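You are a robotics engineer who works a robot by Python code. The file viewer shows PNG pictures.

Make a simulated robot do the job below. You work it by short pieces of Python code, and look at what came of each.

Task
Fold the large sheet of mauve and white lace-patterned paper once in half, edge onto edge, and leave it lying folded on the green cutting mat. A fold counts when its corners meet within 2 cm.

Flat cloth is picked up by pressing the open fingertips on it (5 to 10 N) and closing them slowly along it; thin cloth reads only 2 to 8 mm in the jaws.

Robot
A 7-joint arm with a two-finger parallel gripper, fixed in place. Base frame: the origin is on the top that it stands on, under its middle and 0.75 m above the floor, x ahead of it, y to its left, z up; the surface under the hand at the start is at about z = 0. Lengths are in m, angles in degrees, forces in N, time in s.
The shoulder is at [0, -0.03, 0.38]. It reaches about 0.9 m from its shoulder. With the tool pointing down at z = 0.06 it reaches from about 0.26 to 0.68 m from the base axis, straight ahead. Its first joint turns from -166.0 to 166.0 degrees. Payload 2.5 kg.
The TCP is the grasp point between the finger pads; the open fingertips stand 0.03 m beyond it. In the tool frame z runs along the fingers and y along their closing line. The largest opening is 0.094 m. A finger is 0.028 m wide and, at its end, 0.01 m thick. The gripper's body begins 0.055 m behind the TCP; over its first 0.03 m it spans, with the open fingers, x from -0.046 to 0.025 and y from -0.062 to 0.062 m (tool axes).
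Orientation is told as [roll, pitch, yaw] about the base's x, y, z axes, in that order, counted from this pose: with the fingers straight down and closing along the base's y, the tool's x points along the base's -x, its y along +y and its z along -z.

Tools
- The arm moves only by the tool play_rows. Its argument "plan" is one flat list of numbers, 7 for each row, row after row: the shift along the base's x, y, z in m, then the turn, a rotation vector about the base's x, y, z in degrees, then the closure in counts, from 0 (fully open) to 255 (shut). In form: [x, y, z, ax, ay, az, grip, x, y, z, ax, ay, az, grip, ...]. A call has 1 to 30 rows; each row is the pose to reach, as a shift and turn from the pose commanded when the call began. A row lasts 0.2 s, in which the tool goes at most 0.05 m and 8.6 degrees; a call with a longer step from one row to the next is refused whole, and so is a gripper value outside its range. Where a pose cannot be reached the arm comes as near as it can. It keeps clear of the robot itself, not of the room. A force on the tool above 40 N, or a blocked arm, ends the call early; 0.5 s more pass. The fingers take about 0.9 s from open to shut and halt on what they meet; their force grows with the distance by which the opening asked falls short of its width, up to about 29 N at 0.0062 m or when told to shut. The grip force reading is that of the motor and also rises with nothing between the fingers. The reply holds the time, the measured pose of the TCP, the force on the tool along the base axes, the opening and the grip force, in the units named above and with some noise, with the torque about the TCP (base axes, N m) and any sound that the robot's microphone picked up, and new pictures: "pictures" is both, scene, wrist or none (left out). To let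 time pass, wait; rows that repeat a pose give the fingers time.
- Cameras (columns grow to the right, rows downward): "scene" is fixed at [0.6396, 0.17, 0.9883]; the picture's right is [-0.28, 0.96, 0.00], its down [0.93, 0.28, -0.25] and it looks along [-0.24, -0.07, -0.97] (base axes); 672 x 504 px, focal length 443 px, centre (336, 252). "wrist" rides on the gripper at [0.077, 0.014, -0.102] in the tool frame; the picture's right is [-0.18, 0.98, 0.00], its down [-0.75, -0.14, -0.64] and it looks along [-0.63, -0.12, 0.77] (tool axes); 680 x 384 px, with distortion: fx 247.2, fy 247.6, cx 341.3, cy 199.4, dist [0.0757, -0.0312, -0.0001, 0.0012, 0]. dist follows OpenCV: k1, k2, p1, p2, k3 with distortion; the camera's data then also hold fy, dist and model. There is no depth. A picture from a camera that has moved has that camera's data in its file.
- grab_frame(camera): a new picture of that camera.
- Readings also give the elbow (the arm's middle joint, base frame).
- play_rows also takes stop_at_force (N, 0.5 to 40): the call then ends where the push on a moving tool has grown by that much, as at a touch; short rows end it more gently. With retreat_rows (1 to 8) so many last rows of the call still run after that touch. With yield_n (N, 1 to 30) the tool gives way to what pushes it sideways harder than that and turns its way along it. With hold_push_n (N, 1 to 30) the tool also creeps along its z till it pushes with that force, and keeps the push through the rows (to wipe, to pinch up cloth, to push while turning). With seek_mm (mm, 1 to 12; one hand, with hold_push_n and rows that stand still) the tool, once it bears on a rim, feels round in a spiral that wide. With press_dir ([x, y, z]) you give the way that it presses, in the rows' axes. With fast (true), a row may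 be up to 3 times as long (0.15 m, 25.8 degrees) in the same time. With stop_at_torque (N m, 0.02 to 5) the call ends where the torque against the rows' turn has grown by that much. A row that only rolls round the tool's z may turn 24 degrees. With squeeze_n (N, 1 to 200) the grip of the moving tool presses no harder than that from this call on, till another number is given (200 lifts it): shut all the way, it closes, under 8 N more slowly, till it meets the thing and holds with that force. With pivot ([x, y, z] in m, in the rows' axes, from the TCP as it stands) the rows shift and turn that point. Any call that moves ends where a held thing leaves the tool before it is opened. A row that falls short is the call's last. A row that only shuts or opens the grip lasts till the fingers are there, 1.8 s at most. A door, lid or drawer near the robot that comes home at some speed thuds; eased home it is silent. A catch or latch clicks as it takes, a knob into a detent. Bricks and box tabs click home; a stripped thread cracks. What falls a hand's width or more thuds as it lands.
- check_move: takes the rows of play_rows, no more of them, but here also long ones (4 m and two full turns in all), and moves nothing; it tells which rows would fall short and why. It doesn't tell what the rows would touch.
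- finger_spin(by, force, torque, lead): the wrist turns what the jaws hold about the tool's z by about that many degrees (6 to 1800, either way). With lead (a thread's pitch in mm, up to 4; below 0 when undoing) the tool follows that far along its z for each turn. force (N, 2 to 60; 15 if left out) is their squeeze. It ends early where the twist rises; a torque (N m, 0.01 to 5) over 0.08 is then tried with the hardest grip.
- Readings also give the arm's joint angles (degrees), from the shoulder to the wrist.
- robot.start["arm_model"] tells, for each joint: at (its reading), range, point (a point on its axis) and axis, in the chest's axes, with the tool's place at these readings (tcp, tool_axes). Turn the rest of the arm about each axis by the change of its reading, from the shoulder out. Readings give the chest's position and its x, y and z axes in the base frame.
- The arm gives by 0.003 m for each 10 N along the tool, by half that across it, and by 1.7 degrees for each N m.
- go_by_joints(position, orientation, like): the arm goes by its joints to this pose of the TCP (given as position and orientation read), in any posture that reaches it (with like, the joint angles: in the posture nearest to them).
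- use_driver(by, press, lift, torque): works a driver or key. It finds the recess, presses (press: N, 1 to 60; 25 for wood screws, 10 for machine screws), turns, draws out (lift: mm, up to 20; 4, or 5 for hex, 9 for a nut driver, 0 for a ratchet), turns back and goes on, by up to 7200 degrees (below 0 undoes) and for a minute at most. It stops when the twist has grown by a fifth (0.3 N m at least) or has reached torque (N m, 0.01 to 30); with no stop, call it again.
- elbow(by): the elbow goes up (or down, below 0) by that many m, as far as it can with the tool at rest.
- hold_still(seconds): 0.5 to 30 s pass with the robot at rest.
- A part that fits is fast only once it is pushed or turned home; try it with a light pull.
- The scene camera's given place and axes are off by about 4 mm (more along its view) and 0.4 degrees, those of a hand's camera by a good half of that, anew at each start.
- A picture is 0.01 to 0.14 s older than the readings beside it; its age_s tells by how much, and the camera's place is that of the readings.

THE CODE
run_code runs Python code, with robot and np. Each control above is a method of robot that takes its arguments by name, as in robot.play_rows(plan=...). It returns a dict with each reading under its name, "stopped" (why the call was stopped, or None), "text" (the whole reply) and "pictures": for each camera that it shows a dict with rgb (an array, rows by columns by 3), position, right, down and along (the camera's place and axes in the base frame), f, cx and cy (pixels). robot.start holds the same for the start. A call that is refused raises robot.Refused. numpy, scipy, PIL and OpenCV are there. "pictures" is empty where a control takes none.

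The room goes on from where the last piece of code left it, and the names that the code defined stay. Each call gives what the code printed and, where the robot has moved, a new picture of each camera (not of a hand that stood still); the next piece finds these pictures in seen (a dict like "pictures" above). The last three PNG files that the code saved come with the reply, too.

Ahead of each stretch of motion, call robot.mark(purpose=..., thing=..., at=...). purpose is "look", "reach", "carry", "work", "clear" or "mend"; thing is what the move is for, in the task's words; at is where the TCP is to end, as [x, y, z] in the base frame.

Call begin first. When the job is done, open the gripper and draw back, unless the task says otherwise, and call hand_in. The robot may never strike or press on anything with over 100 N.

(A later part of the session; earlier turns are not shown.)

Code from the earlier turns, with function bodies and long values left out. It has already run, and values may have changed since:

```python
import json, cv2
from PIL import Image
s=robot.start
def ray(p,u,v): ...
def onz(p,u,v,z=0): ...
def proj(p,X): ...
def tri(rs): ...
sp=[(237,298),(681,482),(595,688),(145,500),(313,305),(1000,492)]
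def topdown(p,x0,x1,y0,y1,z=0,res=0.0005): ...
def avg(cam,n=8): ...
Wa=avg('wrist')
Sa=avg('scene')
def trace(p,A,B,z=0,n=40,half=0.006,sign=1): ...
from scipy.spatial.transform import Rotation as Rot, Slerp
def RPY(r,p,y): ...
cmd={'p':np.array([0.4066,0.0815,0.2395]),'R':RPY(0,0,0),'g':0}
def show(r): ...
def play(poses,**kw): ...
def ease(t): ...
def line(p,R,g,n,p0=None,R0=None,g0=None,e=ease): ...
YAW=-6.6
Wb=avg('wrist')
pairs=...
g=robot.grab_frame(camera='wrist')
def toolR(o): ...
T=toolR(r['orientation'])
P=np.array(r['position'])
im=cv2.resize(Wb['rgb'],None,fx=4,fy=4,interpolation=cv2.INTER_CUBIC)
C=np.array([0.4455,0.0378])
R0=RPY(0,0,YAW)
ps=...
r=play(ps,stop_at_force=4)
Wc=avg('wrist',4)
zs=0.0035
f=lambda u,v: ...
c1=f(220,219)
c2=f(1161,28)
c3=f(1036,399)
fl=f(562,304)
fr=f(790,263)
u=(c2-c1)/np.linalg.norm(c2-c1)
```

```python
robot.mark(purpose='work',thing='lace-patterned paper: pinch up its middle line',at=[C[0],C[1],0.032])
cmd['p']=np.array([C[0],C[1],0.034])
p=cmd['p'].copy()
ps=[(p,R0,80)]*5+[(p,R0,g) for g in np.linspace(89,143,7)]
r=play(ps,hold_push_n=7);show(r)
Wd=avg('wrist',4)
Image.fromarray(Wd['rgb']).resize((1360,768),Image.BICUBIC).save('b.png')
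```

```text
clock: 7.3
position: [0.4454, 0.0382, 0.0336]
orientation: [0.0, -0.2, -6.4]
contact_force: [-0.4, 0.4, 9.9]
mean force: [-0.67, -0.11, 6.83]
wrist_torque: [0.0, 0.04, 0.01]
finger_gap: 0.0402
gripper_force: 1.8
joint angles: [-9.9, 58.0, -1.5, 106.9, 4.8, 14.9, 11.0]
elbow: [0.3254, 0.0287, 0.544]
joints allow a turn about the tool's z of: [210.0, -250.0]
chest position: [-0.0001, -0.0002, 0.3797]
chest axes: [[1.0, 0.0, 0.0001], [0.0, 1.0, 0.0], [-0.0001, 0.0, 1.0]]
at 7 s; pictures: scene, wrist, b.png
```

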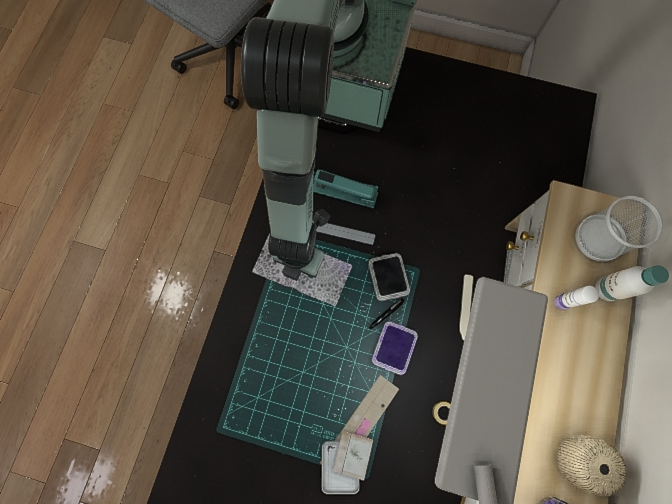

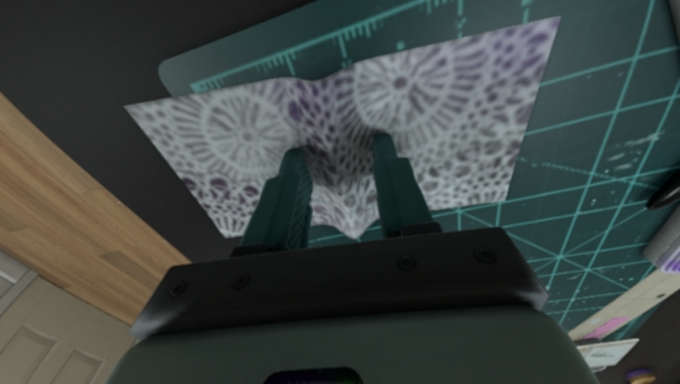

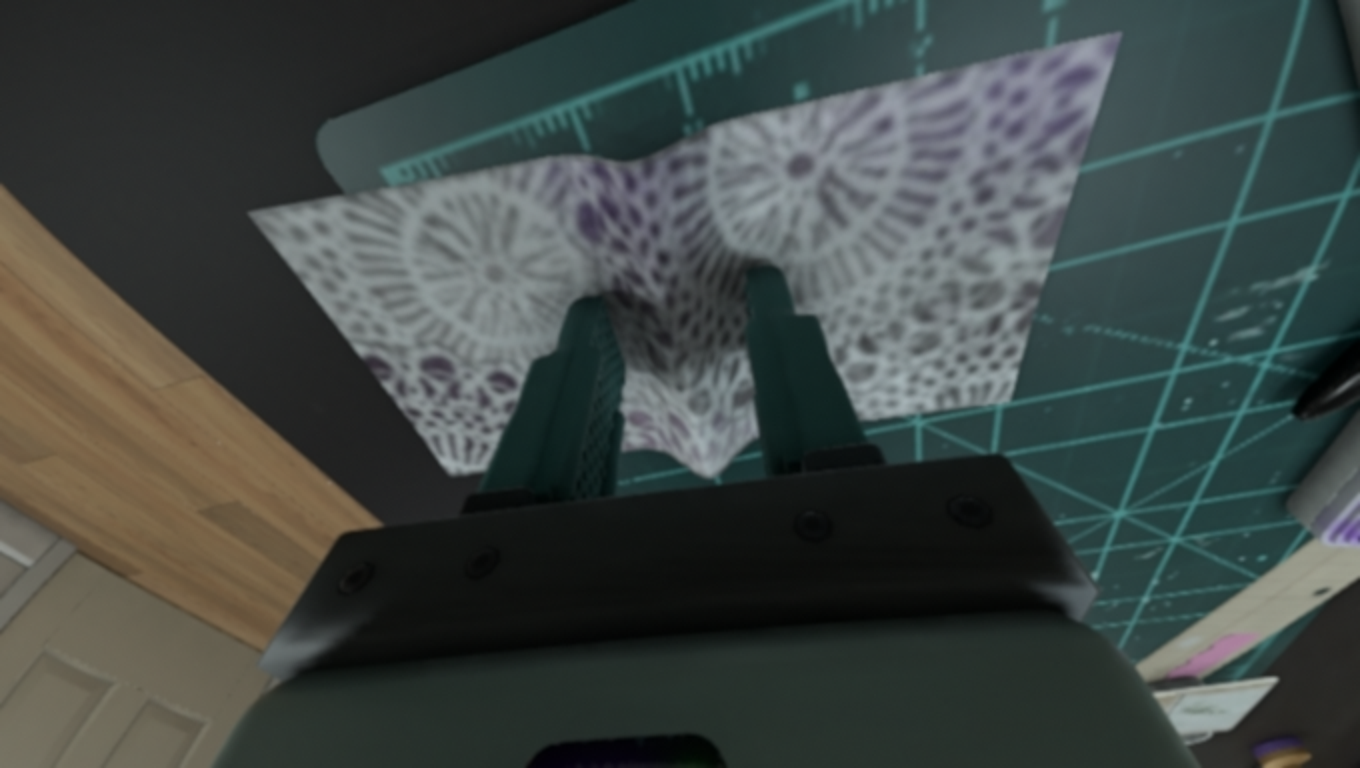

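```python
f=lambda u,v: onz(Wd,u/2-.25,v/2-.25,zs)[:2]
print('ends moved',(f(248,213)-c1)@u,(f(1121,33)-c2)@u,(f(1012,401)-c3)@u)
cmd['p']=np.array([C[0],C[1],0.0325]);p=cmd['p'].copy()
ps=[(p,R0,g) for g in np.linspace(153,255,11)]+[(p,R0,255)]*2
r=play(ps,hold_push_n=7);show(r)
We=avg('wrist',4)
Image.fromarray(We['rgb']).resize((1360,768),Image.BICUBIC).save('b.png')
```

```text
ends moved 0.008384467554201521 -0.008611319695820654 -0.008016205183082327
clock: 11.5
position: [0.4456, 0.038, 0.0336]
orientation: [0.0, -0.1, -6.6]
contact_force: [0.5, 0.0, 8.1]
mean force: [-0.2, -0.16, 7.02]
wrist_torque: [0.02, 0.04, 0.03]
finger_gap: 0.0056
gripper_force: 28.7
joint angles: [-9.8, 58.0, -1.5, 106.8, 4.8, 15.1, 11.0]
elbow: [0.3256, 0.0255, 0.5398]
joints allow a turn about the tool's z of: [210.0, -250.0]
chest position: [-0.0001, -0.0002, 0.3797]
chest axes: [[1.0, 0.0, 0.0001], [0.0, 1.0, 0.0], [-0.0001, 0.0, 1.0]]
at 12 s; pictures: scene, wrist, b.png
```

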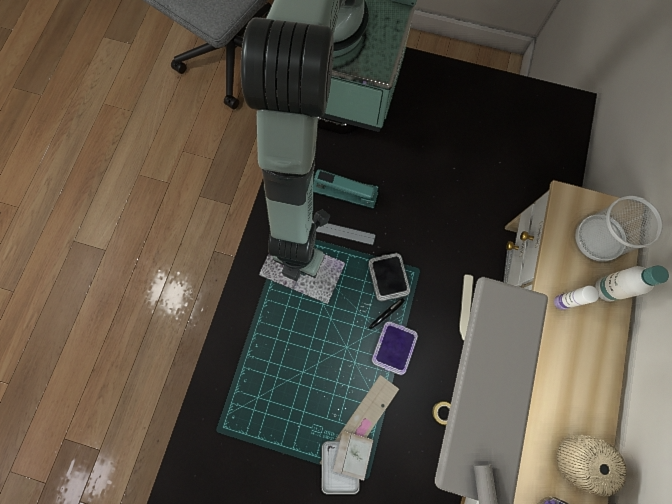

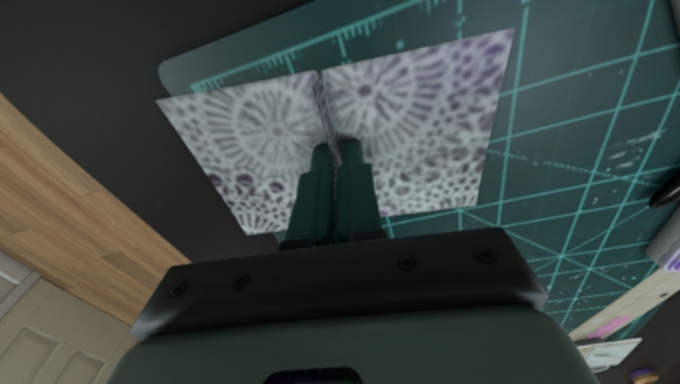

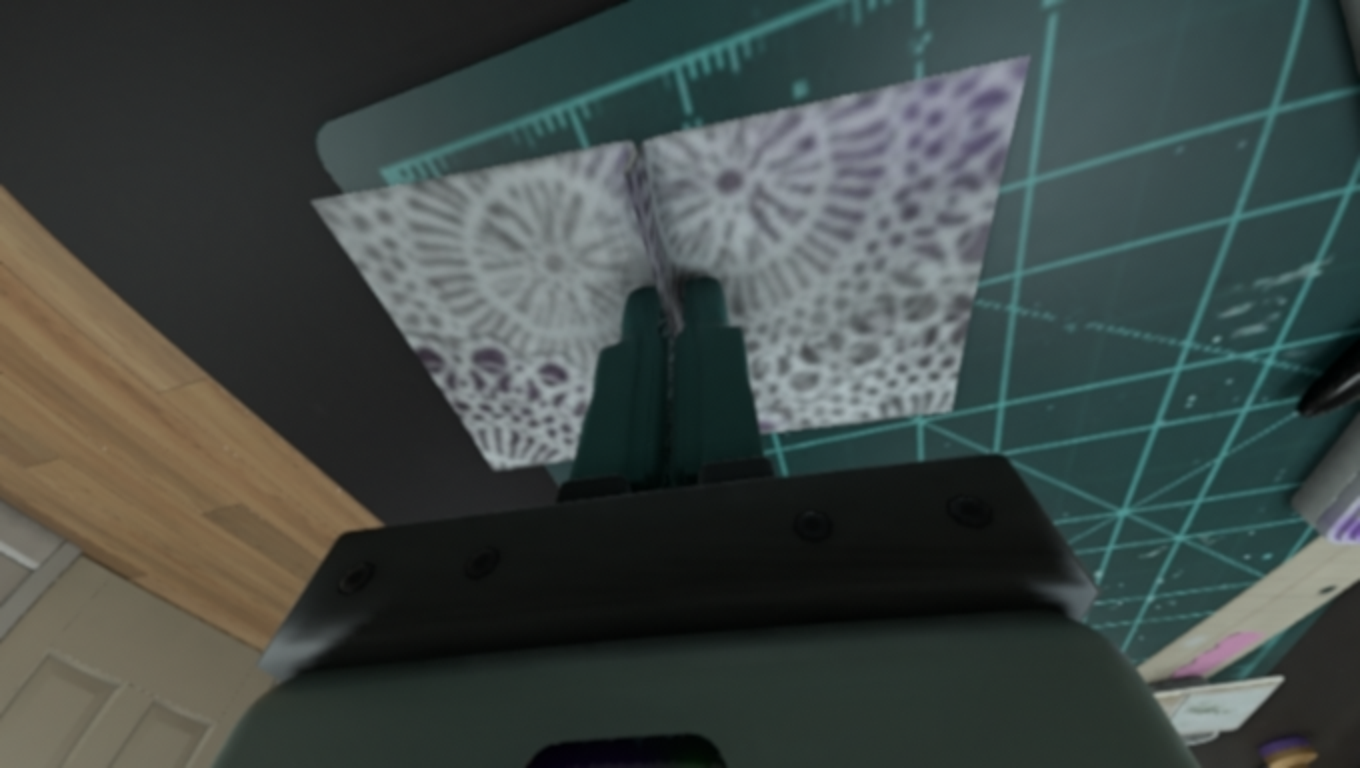

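```python
f=lambda u,v: onz(We,u/2-.25,v/2-.25,zs)[:2]
print('ends moved',(f(311,202)-c1)@u,(f(1030,56)-c2)@u,(f(952,411)-c3)@u)
cmd['p']=np.array([C[0],C[1],0.0318]);p0=cmd['p'].copy()
def bez(P,t):
    P=[np.array(q,float) for q in P]
    while len(P)>1: P=[a+(b-a)*t for a,b in zip(P[:-1],P[1:])]
    return P[0]
top=np.array([0.468,0.105,0.15])
n=16
ps=[(bez([p0,p0+[0,0,0.08],p0+[0.003,0.01,0.118],top],ease(i/n)),R0,255) for i in range(1,n+1)]
Rend=RPY(0,0,YAW)*RPY(55,0,0)
print(play(ps+line([0.458,0.01,0.04],Rend,255,12,p0=top),check=True)['text'])
robot.mark(purpose='work',thing='lace-patterned paper: lift by its middle line so the halves close',at=[float(x) for x in top])
r=play(ps);show(r)
Wf=avg('wrist',4);Sf=avg('scene',6)
Image.fromarray(Wf['rgb']).resize((1360,768),Image.BICUBIC).save('b.png')
Image.fromarray(Sf['rgb'][190:350,240:440]).resize((1000,800),Image.BICUBIC).save('a.png')
```

```text
ends moved 0.025870157262942665 -0.024420749325046318 -0.025655427362931176
every row is in reach
clock: 15.2
position: [0.4684, 0.1058, 0.1506]
orientation: [0.0, -0.1, -6.6]
contact_force: [-0.1, 0.8, 0.0]
wrist_torque: [0.01, -0.01, -0.06]
finger_gap: 0.0055
gripper_force: 28.5
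joint angles: [-19.0, 45.2, -3.9, 103.4, 5.3, 31.5, 18.5]
elbow: [0.2734, 0.0605, 0.6102]
joints allow a turn about the tool's z of: [200.0, -240.0]
chest position: [-0.0001, -0.0002, 0.3797]
chest axes: [[1.0, 0.0, 0.0], [0.0, 1.0, 0.0], [0.0, 0.0, 1.0]]
at 15 s; pictures: scene, wrist, b.png, a.png
```

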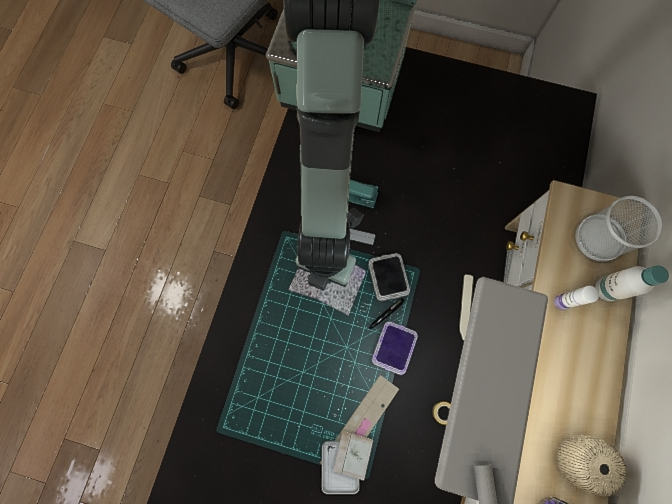

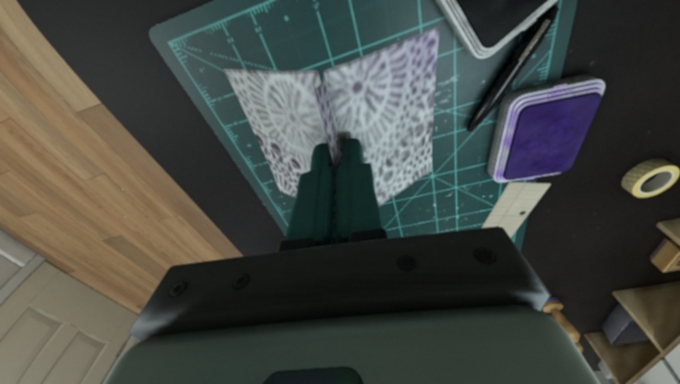

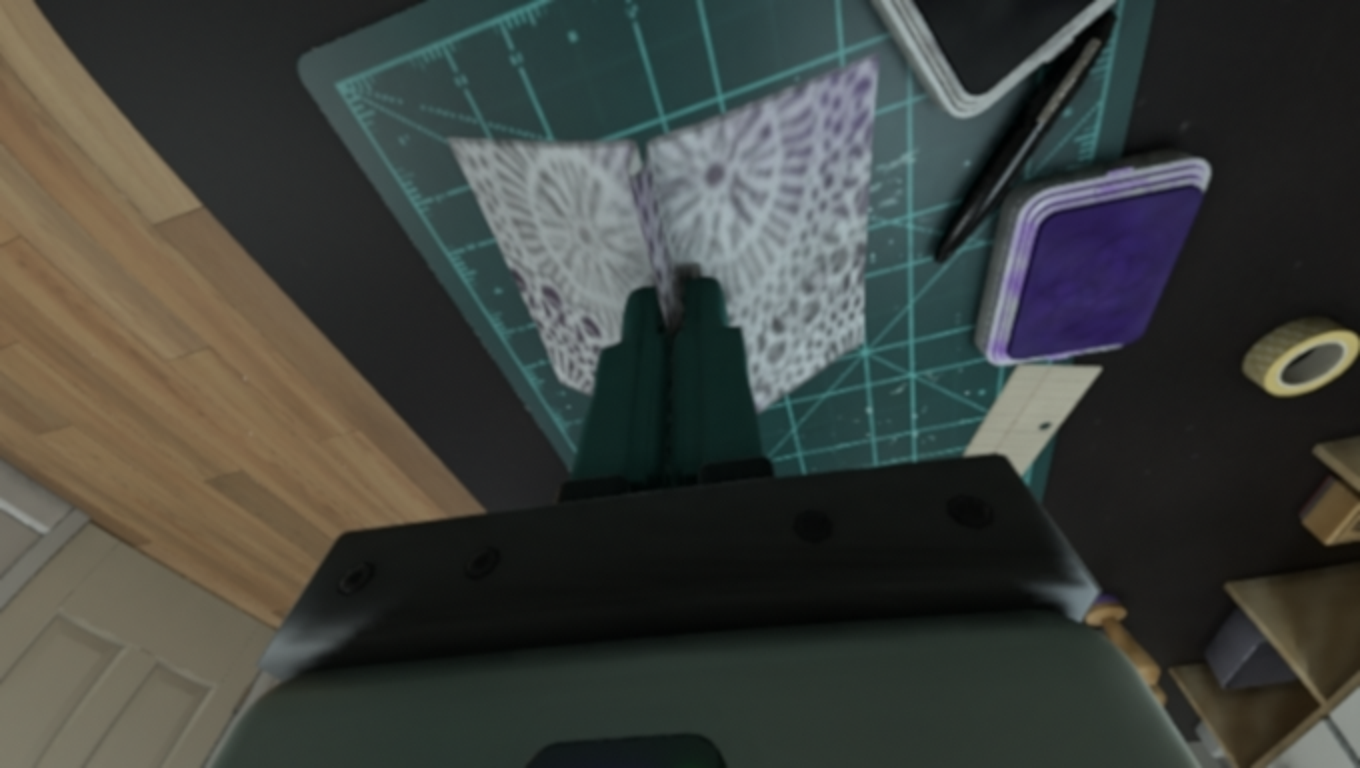

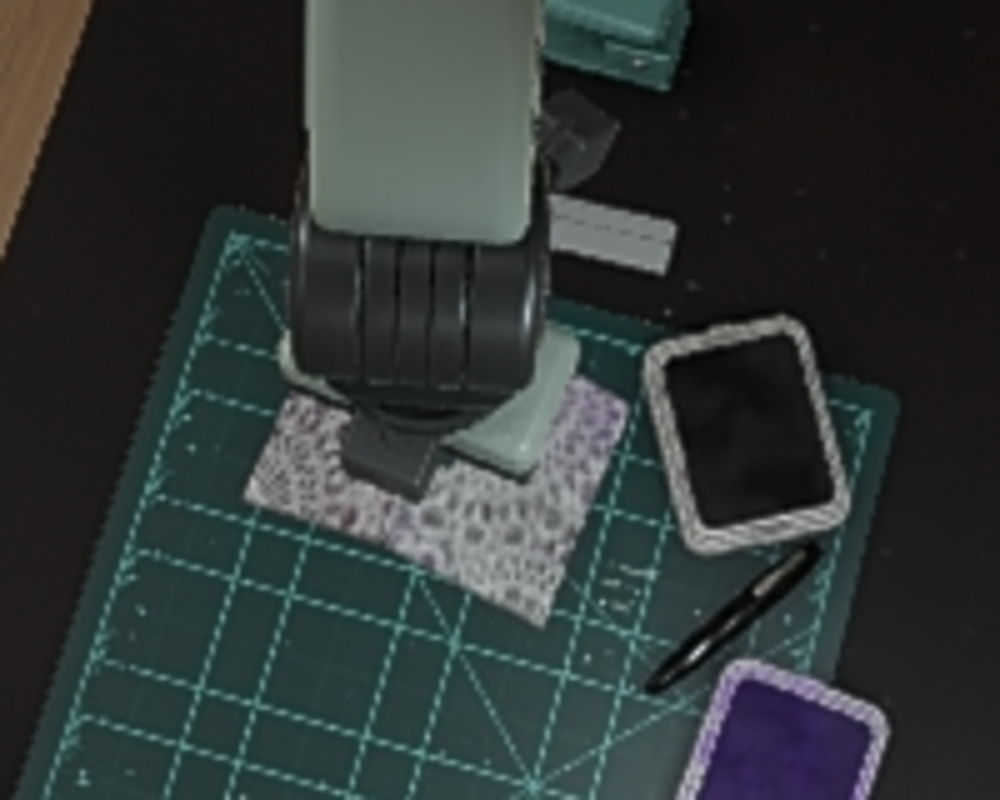

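```python
def tcp_from_cam(W):
    Rc=np.stack([W['right'],W['down'],W['along']],1)
    return Rc
T0=toolR(s['orientation']);
camT=np.array([0.077,0.014,-0.102])
T=toolR([0,0,YAW]);Pt=Wf['position']-T@camT;print(Pt)
# scene correction from mat features: compare start corners
print('scene offsets',[onz(Sa,220+(a[0]+.5)/5-.5,170+(a[1]+.5)/5-.5,zs)[:2]-c for a,c in zip(sp[:3],(c1,c2,c3))])
Sfc=dict(Sf);Sfc['position']=Sf['position']-np.array([0.0075,-0.002,0])
for name,w_,s_ in[('Rn',(876,57),(630,405)),('Rf',(864,342),(545,630)),('Lf',(560,380),(244,497))]:
    X,e=tri([ray(Wf,w_[0]/2-.25,w_[1]/2-.25),ray(Sfc,240+(s_[0]+.5)/5-.5,190+(s_[1]+.5)/5-.5)])
    print(name,X,e,'tool',T.T@(X-Pt))
# near edge lies in the plane tool x = const
xe=-(np.array([*c1,0])-np.array([*C,0]))@(-T[:,0]);print('xe',xe)
def inplane(W,uu,vv,xe,T,Pt):
    o,d=ray(W,uu,vv);o=T.T@(o-Pt);d=T.T@d;return o+d*(xe-o[0])/d[0]
for w_ in[(449,138),(500,139),(550,141),(600,141),(636,141),(648,142),(700,121),(750,102),(800,84),(876,57)]:
    print(w_,inplane(Wf,w_[0]/2-.25,w_[1]/2-.25,xe,T,Pt))
for w_ in[(864,342),(760,412),(560,380),(592,395)]:
    print(w_,inplane(Wf,w_[0]/2-.25,w_[1]/2-.25,xe-0.1034,T,Pt))
Image.fromarray(Wf['rgb'][20:230,210:460]).resize((1250,1050),Image.BICUBIC).save('a.png')
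Image.fromarray(We['rgb'][20:230,210:460]).resize((1250,1050),Image.BICUBIC).save('b.png')
```

```text
[0.4685 0.1041 0.1489]
scene offsets [array([ 0.0088, -0.0018]), array([ 0.0078, -0.0022]), array([ 0.006 , -0.0028])]
Rn [0.4289 0.176  0.0711] [np.float64(0.0010395589408755904), np.float64(0.0010395589408755924)] tool [0.0476 0.0668 0.0778]
Rf [0.5299 0.1672 0.0712] [np.float64(0.0015726846586798203), np.float64(0.0015726846586798695)] tool [-0.0538  0.0697  0.0777]
Lf [0.5115 0.0316 0.0696] [np.float64(0.0007820390136305637), np.float64(0.0007820390136304919)] tool [-0.0511 -0.0671  0.0793]
xe 0.050390207359787456
(449, 138) [ 0.0504 -0.0684  0.0787]
(500, 139) [ 0.0504 -0.0455  0.0602]
(550, 141) [ 0.0504 -0.0268  0.0439]
(600, 141) [ 0.0504 -0.0116  0.0323]
(636, 141) [ 0.0504 -0.002   0.0248]
(648, 142) [0.0504 0.001  0.0216]
(700, 121) [0.0504 0.013  0.0309]
(750, 102) [0.0504 0.0256 0.039 ]
(800, 84) [0.0504 0.0388 0.0463]
(876, 57) [0.0504 0.0601 0.0575]
(864, 342) [-0.053   0.0677  0.0759]
(760, 412) [-0.053   0.0198  0.0411]
(560, 380) [-0.053  -0.0692  0.0823]
(592, 395) [-0.053  -0.0515  0.0673]
at 15 s; pictures: a.png, b.png
```

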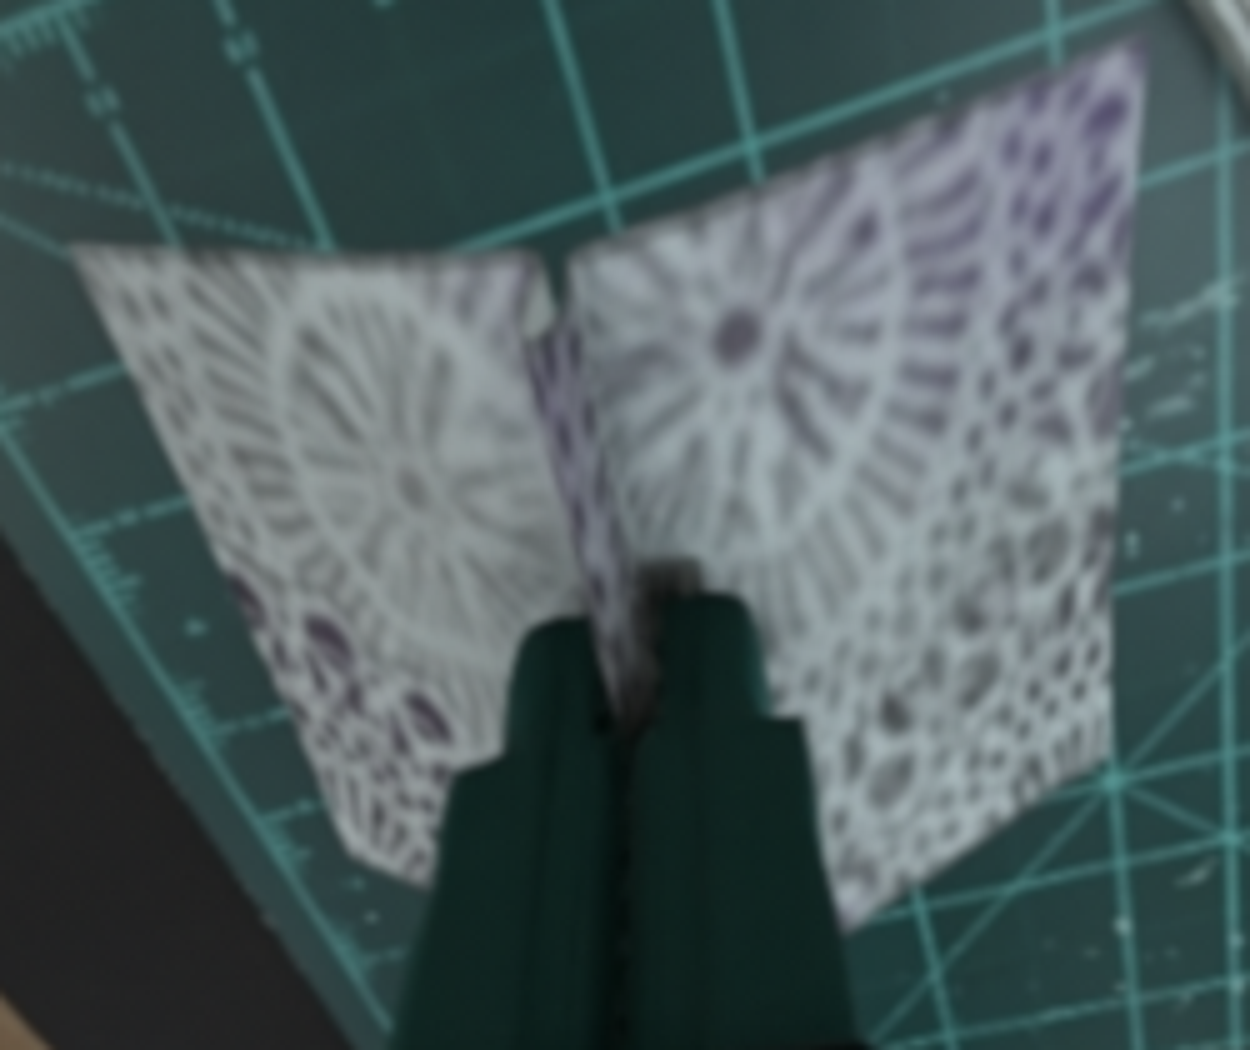

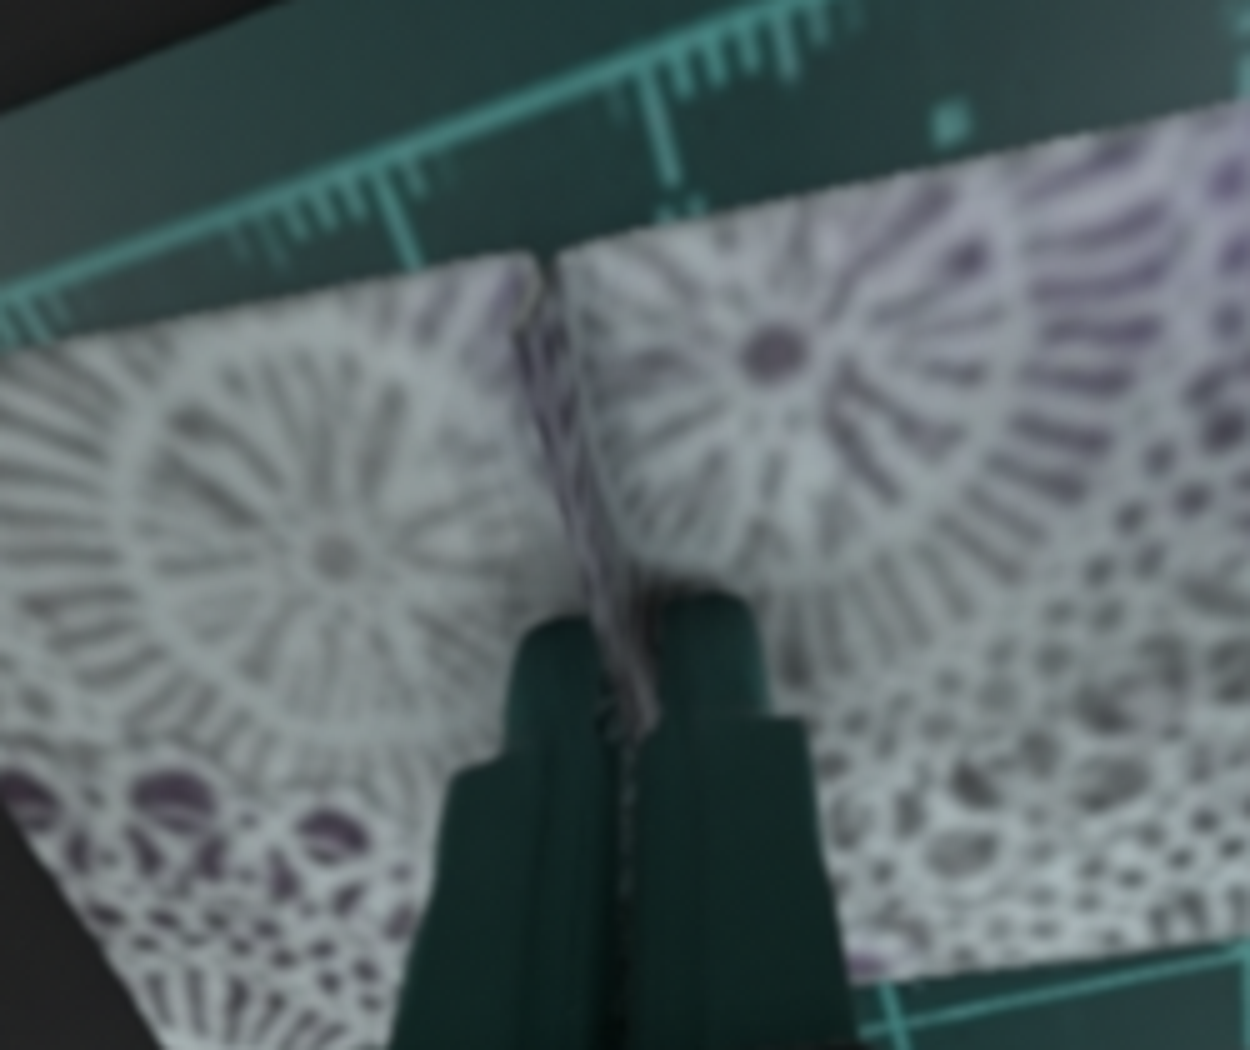

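```python
HZ=0.028
def pose(h,th,yaw=YAW):
    R=RPY(0,0,yaw)*RPY(th,0,0)
    zd=R.apply([0,0,-1])
    return np.array(h,float)-HZ*zd,R
h0=cmd['p']+np.array([0,0,-HZ]);print(h0)
h1=np.array([0.468,0.095,0.100])
n=15
ps=[pose(h0+(h1-h0)*ease(i/n),75*ease(i/n))+(255,) for i in range(1,n+1)]
ps2=[pose([0.468-0.115*d,0.095-d,z],th)+(255,) for d,z,th in[(0.01,0.075,75),(0.03,0.06,68),(0.05,0.04,60),(0.06,0.02,52)]]
print(play(ps+ps2,check=True)['text'])
```

```text
[0.468 0.105 0.122]
every row is in reach
at 15 s; pictures: scene, wrist
```

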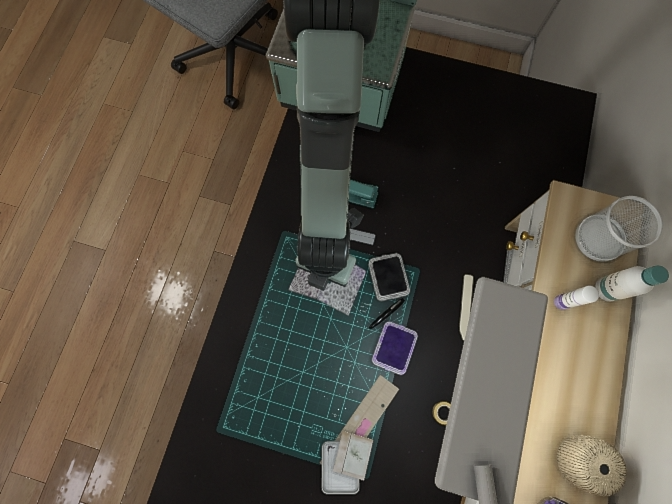

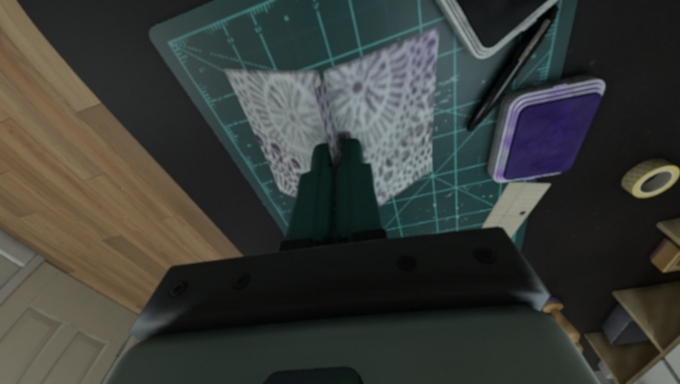

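```python
robot.mark(purpose='work',thing='lace-patterned paper: lay it over on its side on the mat',at=[float(x) for x in ps[-1][0]])
r=play(ps);show(r)
Wg=avg('wrist',4);Sg=avg('scene',6)
Image.fromarray(Wg['rgb']).resize((1360,768),Image.BICUBIC).save('b.png')
Image.fromarray(Sg['rgb'][190:350,220:420]).resize((1000,800),Image.BICUBIC).save('a.png')
```

```text
clock: 18.4
position: [0.4648, 0.0693, 0.1076]
orientation: [74.9, -0.1, -6.4]
contact_force: [0.0, -0.3, 0.1]
wrist_torque: [-0.05, 0.01, 0.02]
finger_gap: 0.0018
gripper_force: 28.9
joint angles: [52.5, 90.4, 53.3, 99.5, 18.2, 36.8, -41.1]
elbow: [0.2467, -0.3035, 0.358]
joints allow a turn about the tool's z of: [250.0, -180.0]
chest position: [-0.0001, -0.0002, 0.3797]
chest axes: [[1.0, 0.0, 0.0], [0.0, 1.0, 0.0], [0.0, 0.0, 1.0]]
at 18 s; pictures: scene, wrist, b.png, a.png
```

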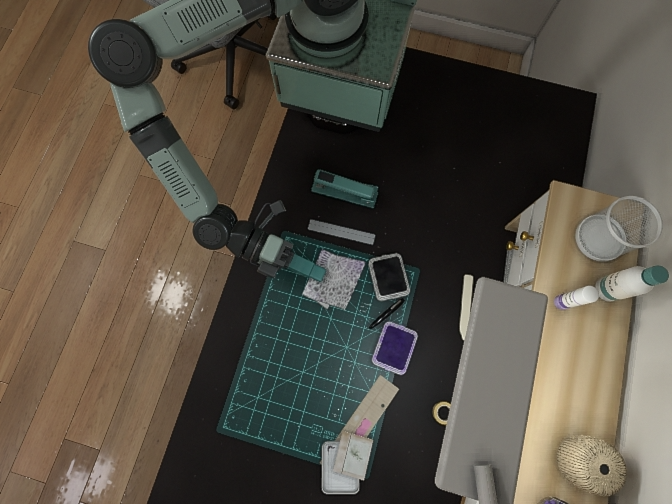

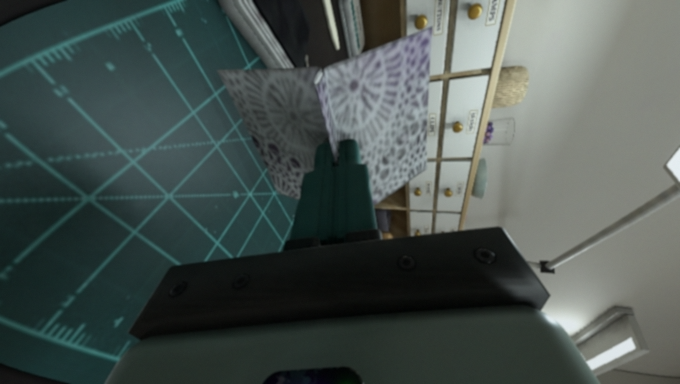

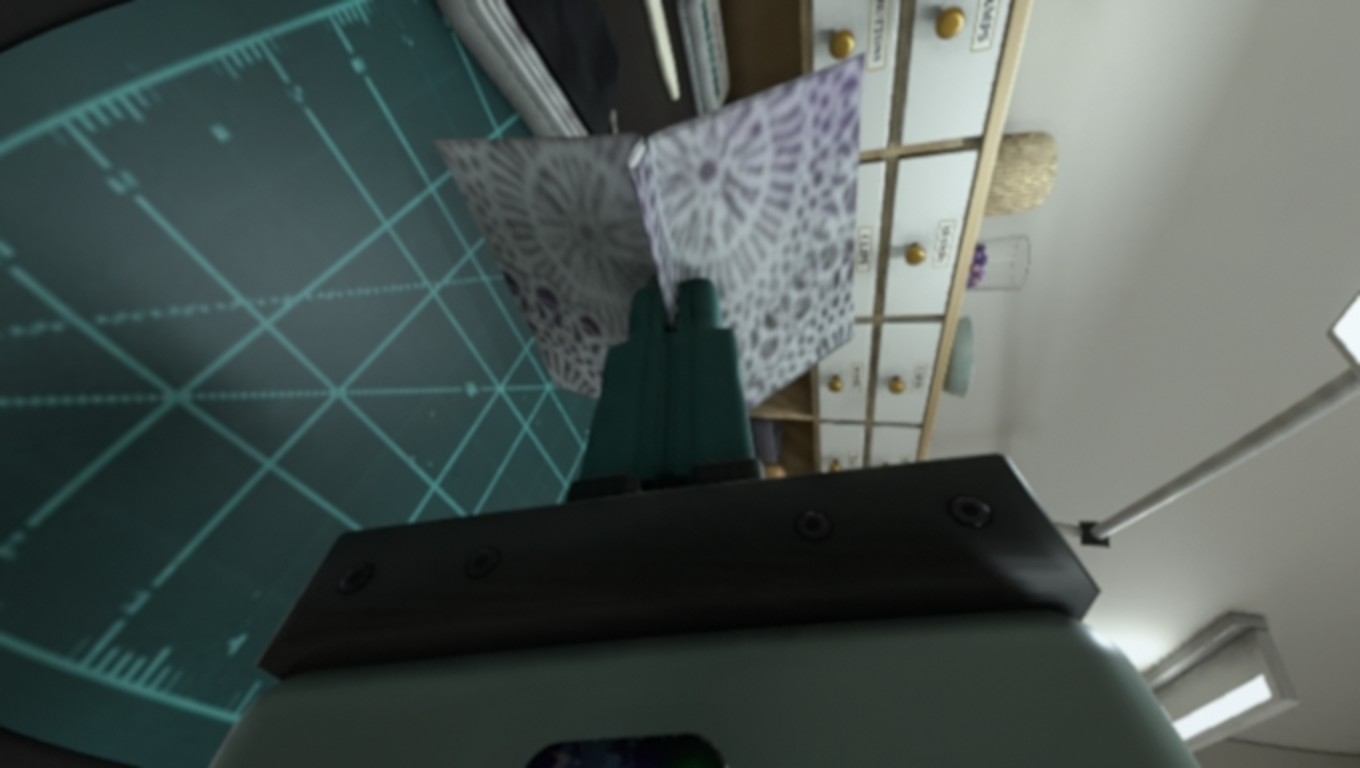

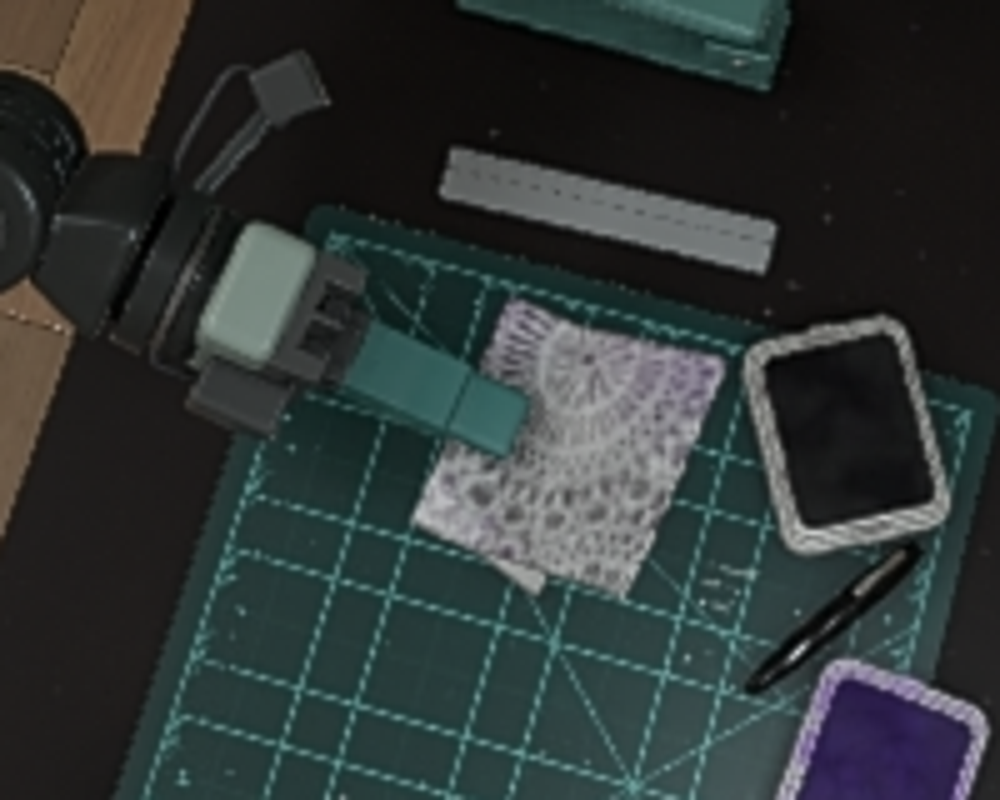

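```python
def corr(S): 
    S=dict(S);S['position']=S['position']-np.array([0.0075,-0.002,0]);return S
Sgc=corr(Sg)
T=(cmd['R']*Rot.from_matrix(np.diag([-1,1,-1]))).as_matrix();Pt=Wg['position']-T@camT
for name,w_,s_ in[('Rn',(863,53),(727,362)),('Rf',(851,338),(625,597)),('Lf',(555,378),(540,594))]:
    X,e=tri([ray(Wg,w_[0]/2-.25,w_[1]/2-.25),ray(Sgc,220+(s_[0]+.5)/5-.5,190+(s_[1]+.5)/5-.5)])
    print(name,X,np.round(e,4),'tool',T.T@(X-Pt))
from scipy.interpolate import PchipInterpolator as PC
uy=np.array([np.sin(np.radians(-YAW)),np.cos(np.radians(-YAW))])
def arc(keys,n,hxy,g=255,yaw=YAW,spin=0):
    k=np.array(keys,float)
    sL=np.r_[0,np.cumsum(np.sqrt(np.diff(k[:,0])**2+np.diff(k[:,1])**2+(np.diff(k[:,2])*0.001)**2))];sL/=sL[-1]
    f=PC(sL,k);out=[]
    for i in range(1,n+1):
        d,z,th=f(ease(i/n))
        p,R=pose([*(np.array(hxy)+d*uy),z],th,yaw)
        out.append((p,R*RPY(0,0,spin),g))
    return out
keys=[(0,0.100,75),(-0.002,0.086,75),(-0.010,0.077,74),(-0.024,0.065,70),(-0.038,0.049,61),(-0.048,0.032,50),(-0.053,0.019,39),(-0.054,0.0125,32)]
ps=arc(keys,20,h1[:2])
print(play(ps,check=True)['text'])
robot.mark(purpose='work',thing='lace-patterned paper: bend the first half straight against the mat',at=[float(x) for x in ps[-1][0]])
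r=play(ps);show(r)
Wh=avg('wrist',4);Sh=avg('scene',6)
Image.fromarray(Wh['rgb']).resize((1360,768),Image.BICUBIC).save('b.png')
Image.fromarray(Sh['rgb'][190:350,220:420]).resize((1000,800),Image.BICUBIC).save('a.png')
```

```text
Rn [0.4285 0.1709 0.1464] [0.0004 0.0004] tool [0.0481 0.0639 0.0857]
Rf [0.5289 0.1576 0.1471] [0.0009 0.0009] tool [-0.0532  0.0642  0.0839]
Lf [0.5212 0.1204 0.0177] [0.0004 0.0004] tool [-0.0499 -0.0706  0.0808]
every row is in reach
clock: 22.7
position: [0.4598, 0.0268, 0.0363]
orientation: [32.2, 0.1, -6.5]
contact_force: [0.5, 0.5, 0.5]
wrist_torque: [0.06, -0.01, 0.0]
finger_gap: 0.0019
gripper_force: 28.5
joint angles: [29.9, 68.0, 29.7, 104.7, 14.8, 16.9, -24.1]
elbow: [0.313, -0.1867, 0.4868]
joints allow a turn about the tool's z of: [240.0, -220.0]
chest position: [-0.0001, -0.0002, 0.3797]
chest axes: [[1.0, 0.0, 0.0], [0.0, 1.0, 0.0], [0.0, 0.0, 1.0]]
at 23 s; pictures: scene, wrist, b.png, a.png
```

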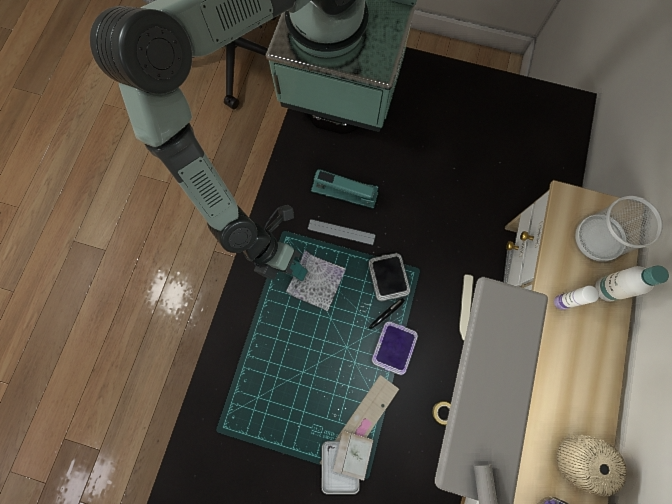

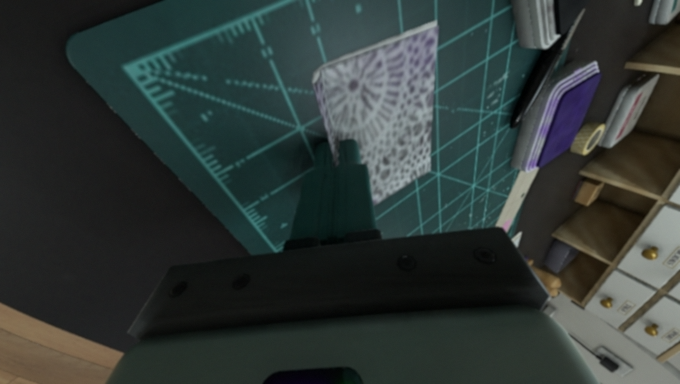

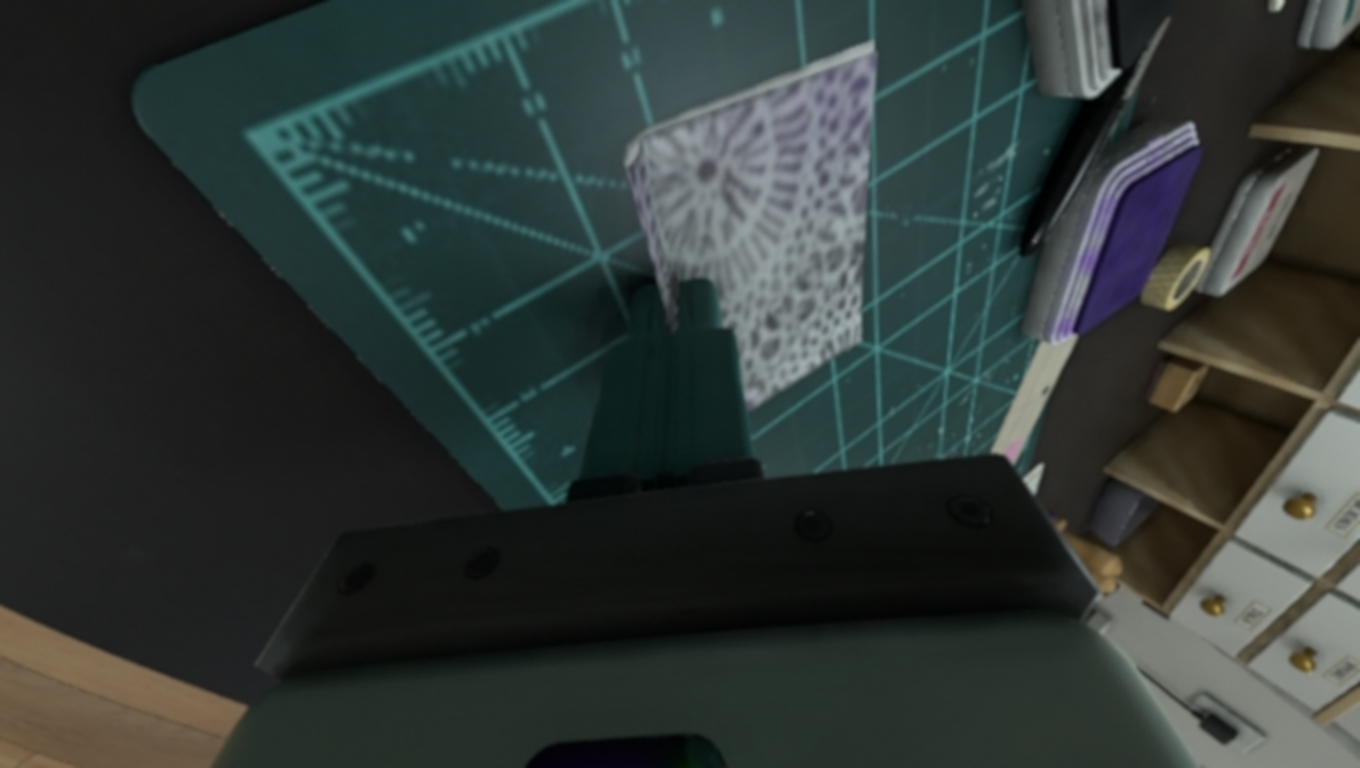

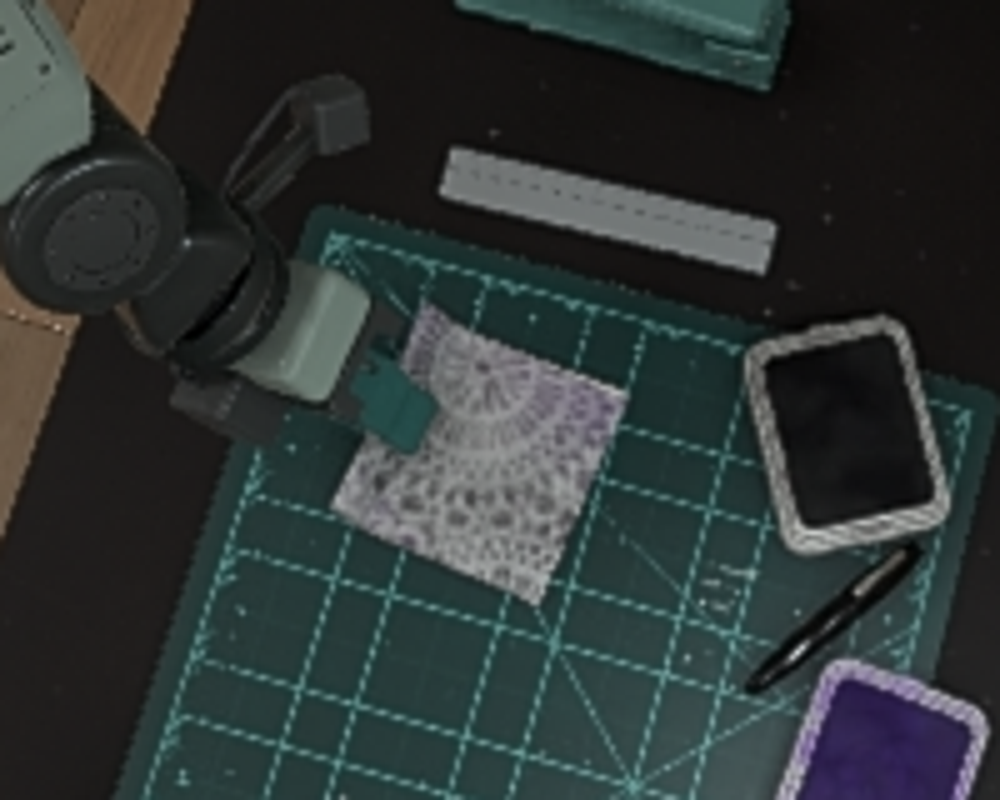

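```python
keys=[(-0.054,0.0125,32),(-0.053,0.035,38),(-0.048,0.065,48),(-0.042,0.092,56)]
ps=arc(keys,9,h1[:2])
robot.mark(purpose='work',thing='lace-patterned paper: lift to turn it over',at=[float(x) for x in ps[-1][0]])
r=play(ps);show(r)
Wi=avg('wrist',4);Si=avg('scene',6)
Image.fromarray(Wi['rgb']).resize((1360,768),Image.BICUBIC).save('b.png')
Image.fromarray(Si['rgb'][190:350,220:420]).resize((1000,800),Image.BICUBIC).save('a.png')
```

```text
clock: 24.9
position: [0.4608, 0.031, 0.1083]
orientation: [56.1, -0.1, -6.7]
contact_force: [0.0, 0.5, -0.4]
wrist_torque: [-0.03, -0.01, 0.0]
finger_gap: 0.0018
gripper_force: 29.4
joint angles: [48.8, 74.9, 46.2, 105.1, 16.8, 29.4, -34.0]
elbow: [0.2553, -0.2817, 0.4515]
joints allow a turn about the tool's z of: [240.0, -200.0]
chest position: [-0.0001, -0.0002, 0.3797]
chest axes: [[1.0, 0.0, 0.0], [0.0, 1.0, 0.0], [0.0, 0.0, 1.0]]
at 25 s; pictures: scene, wrist, b.png, a.png
```

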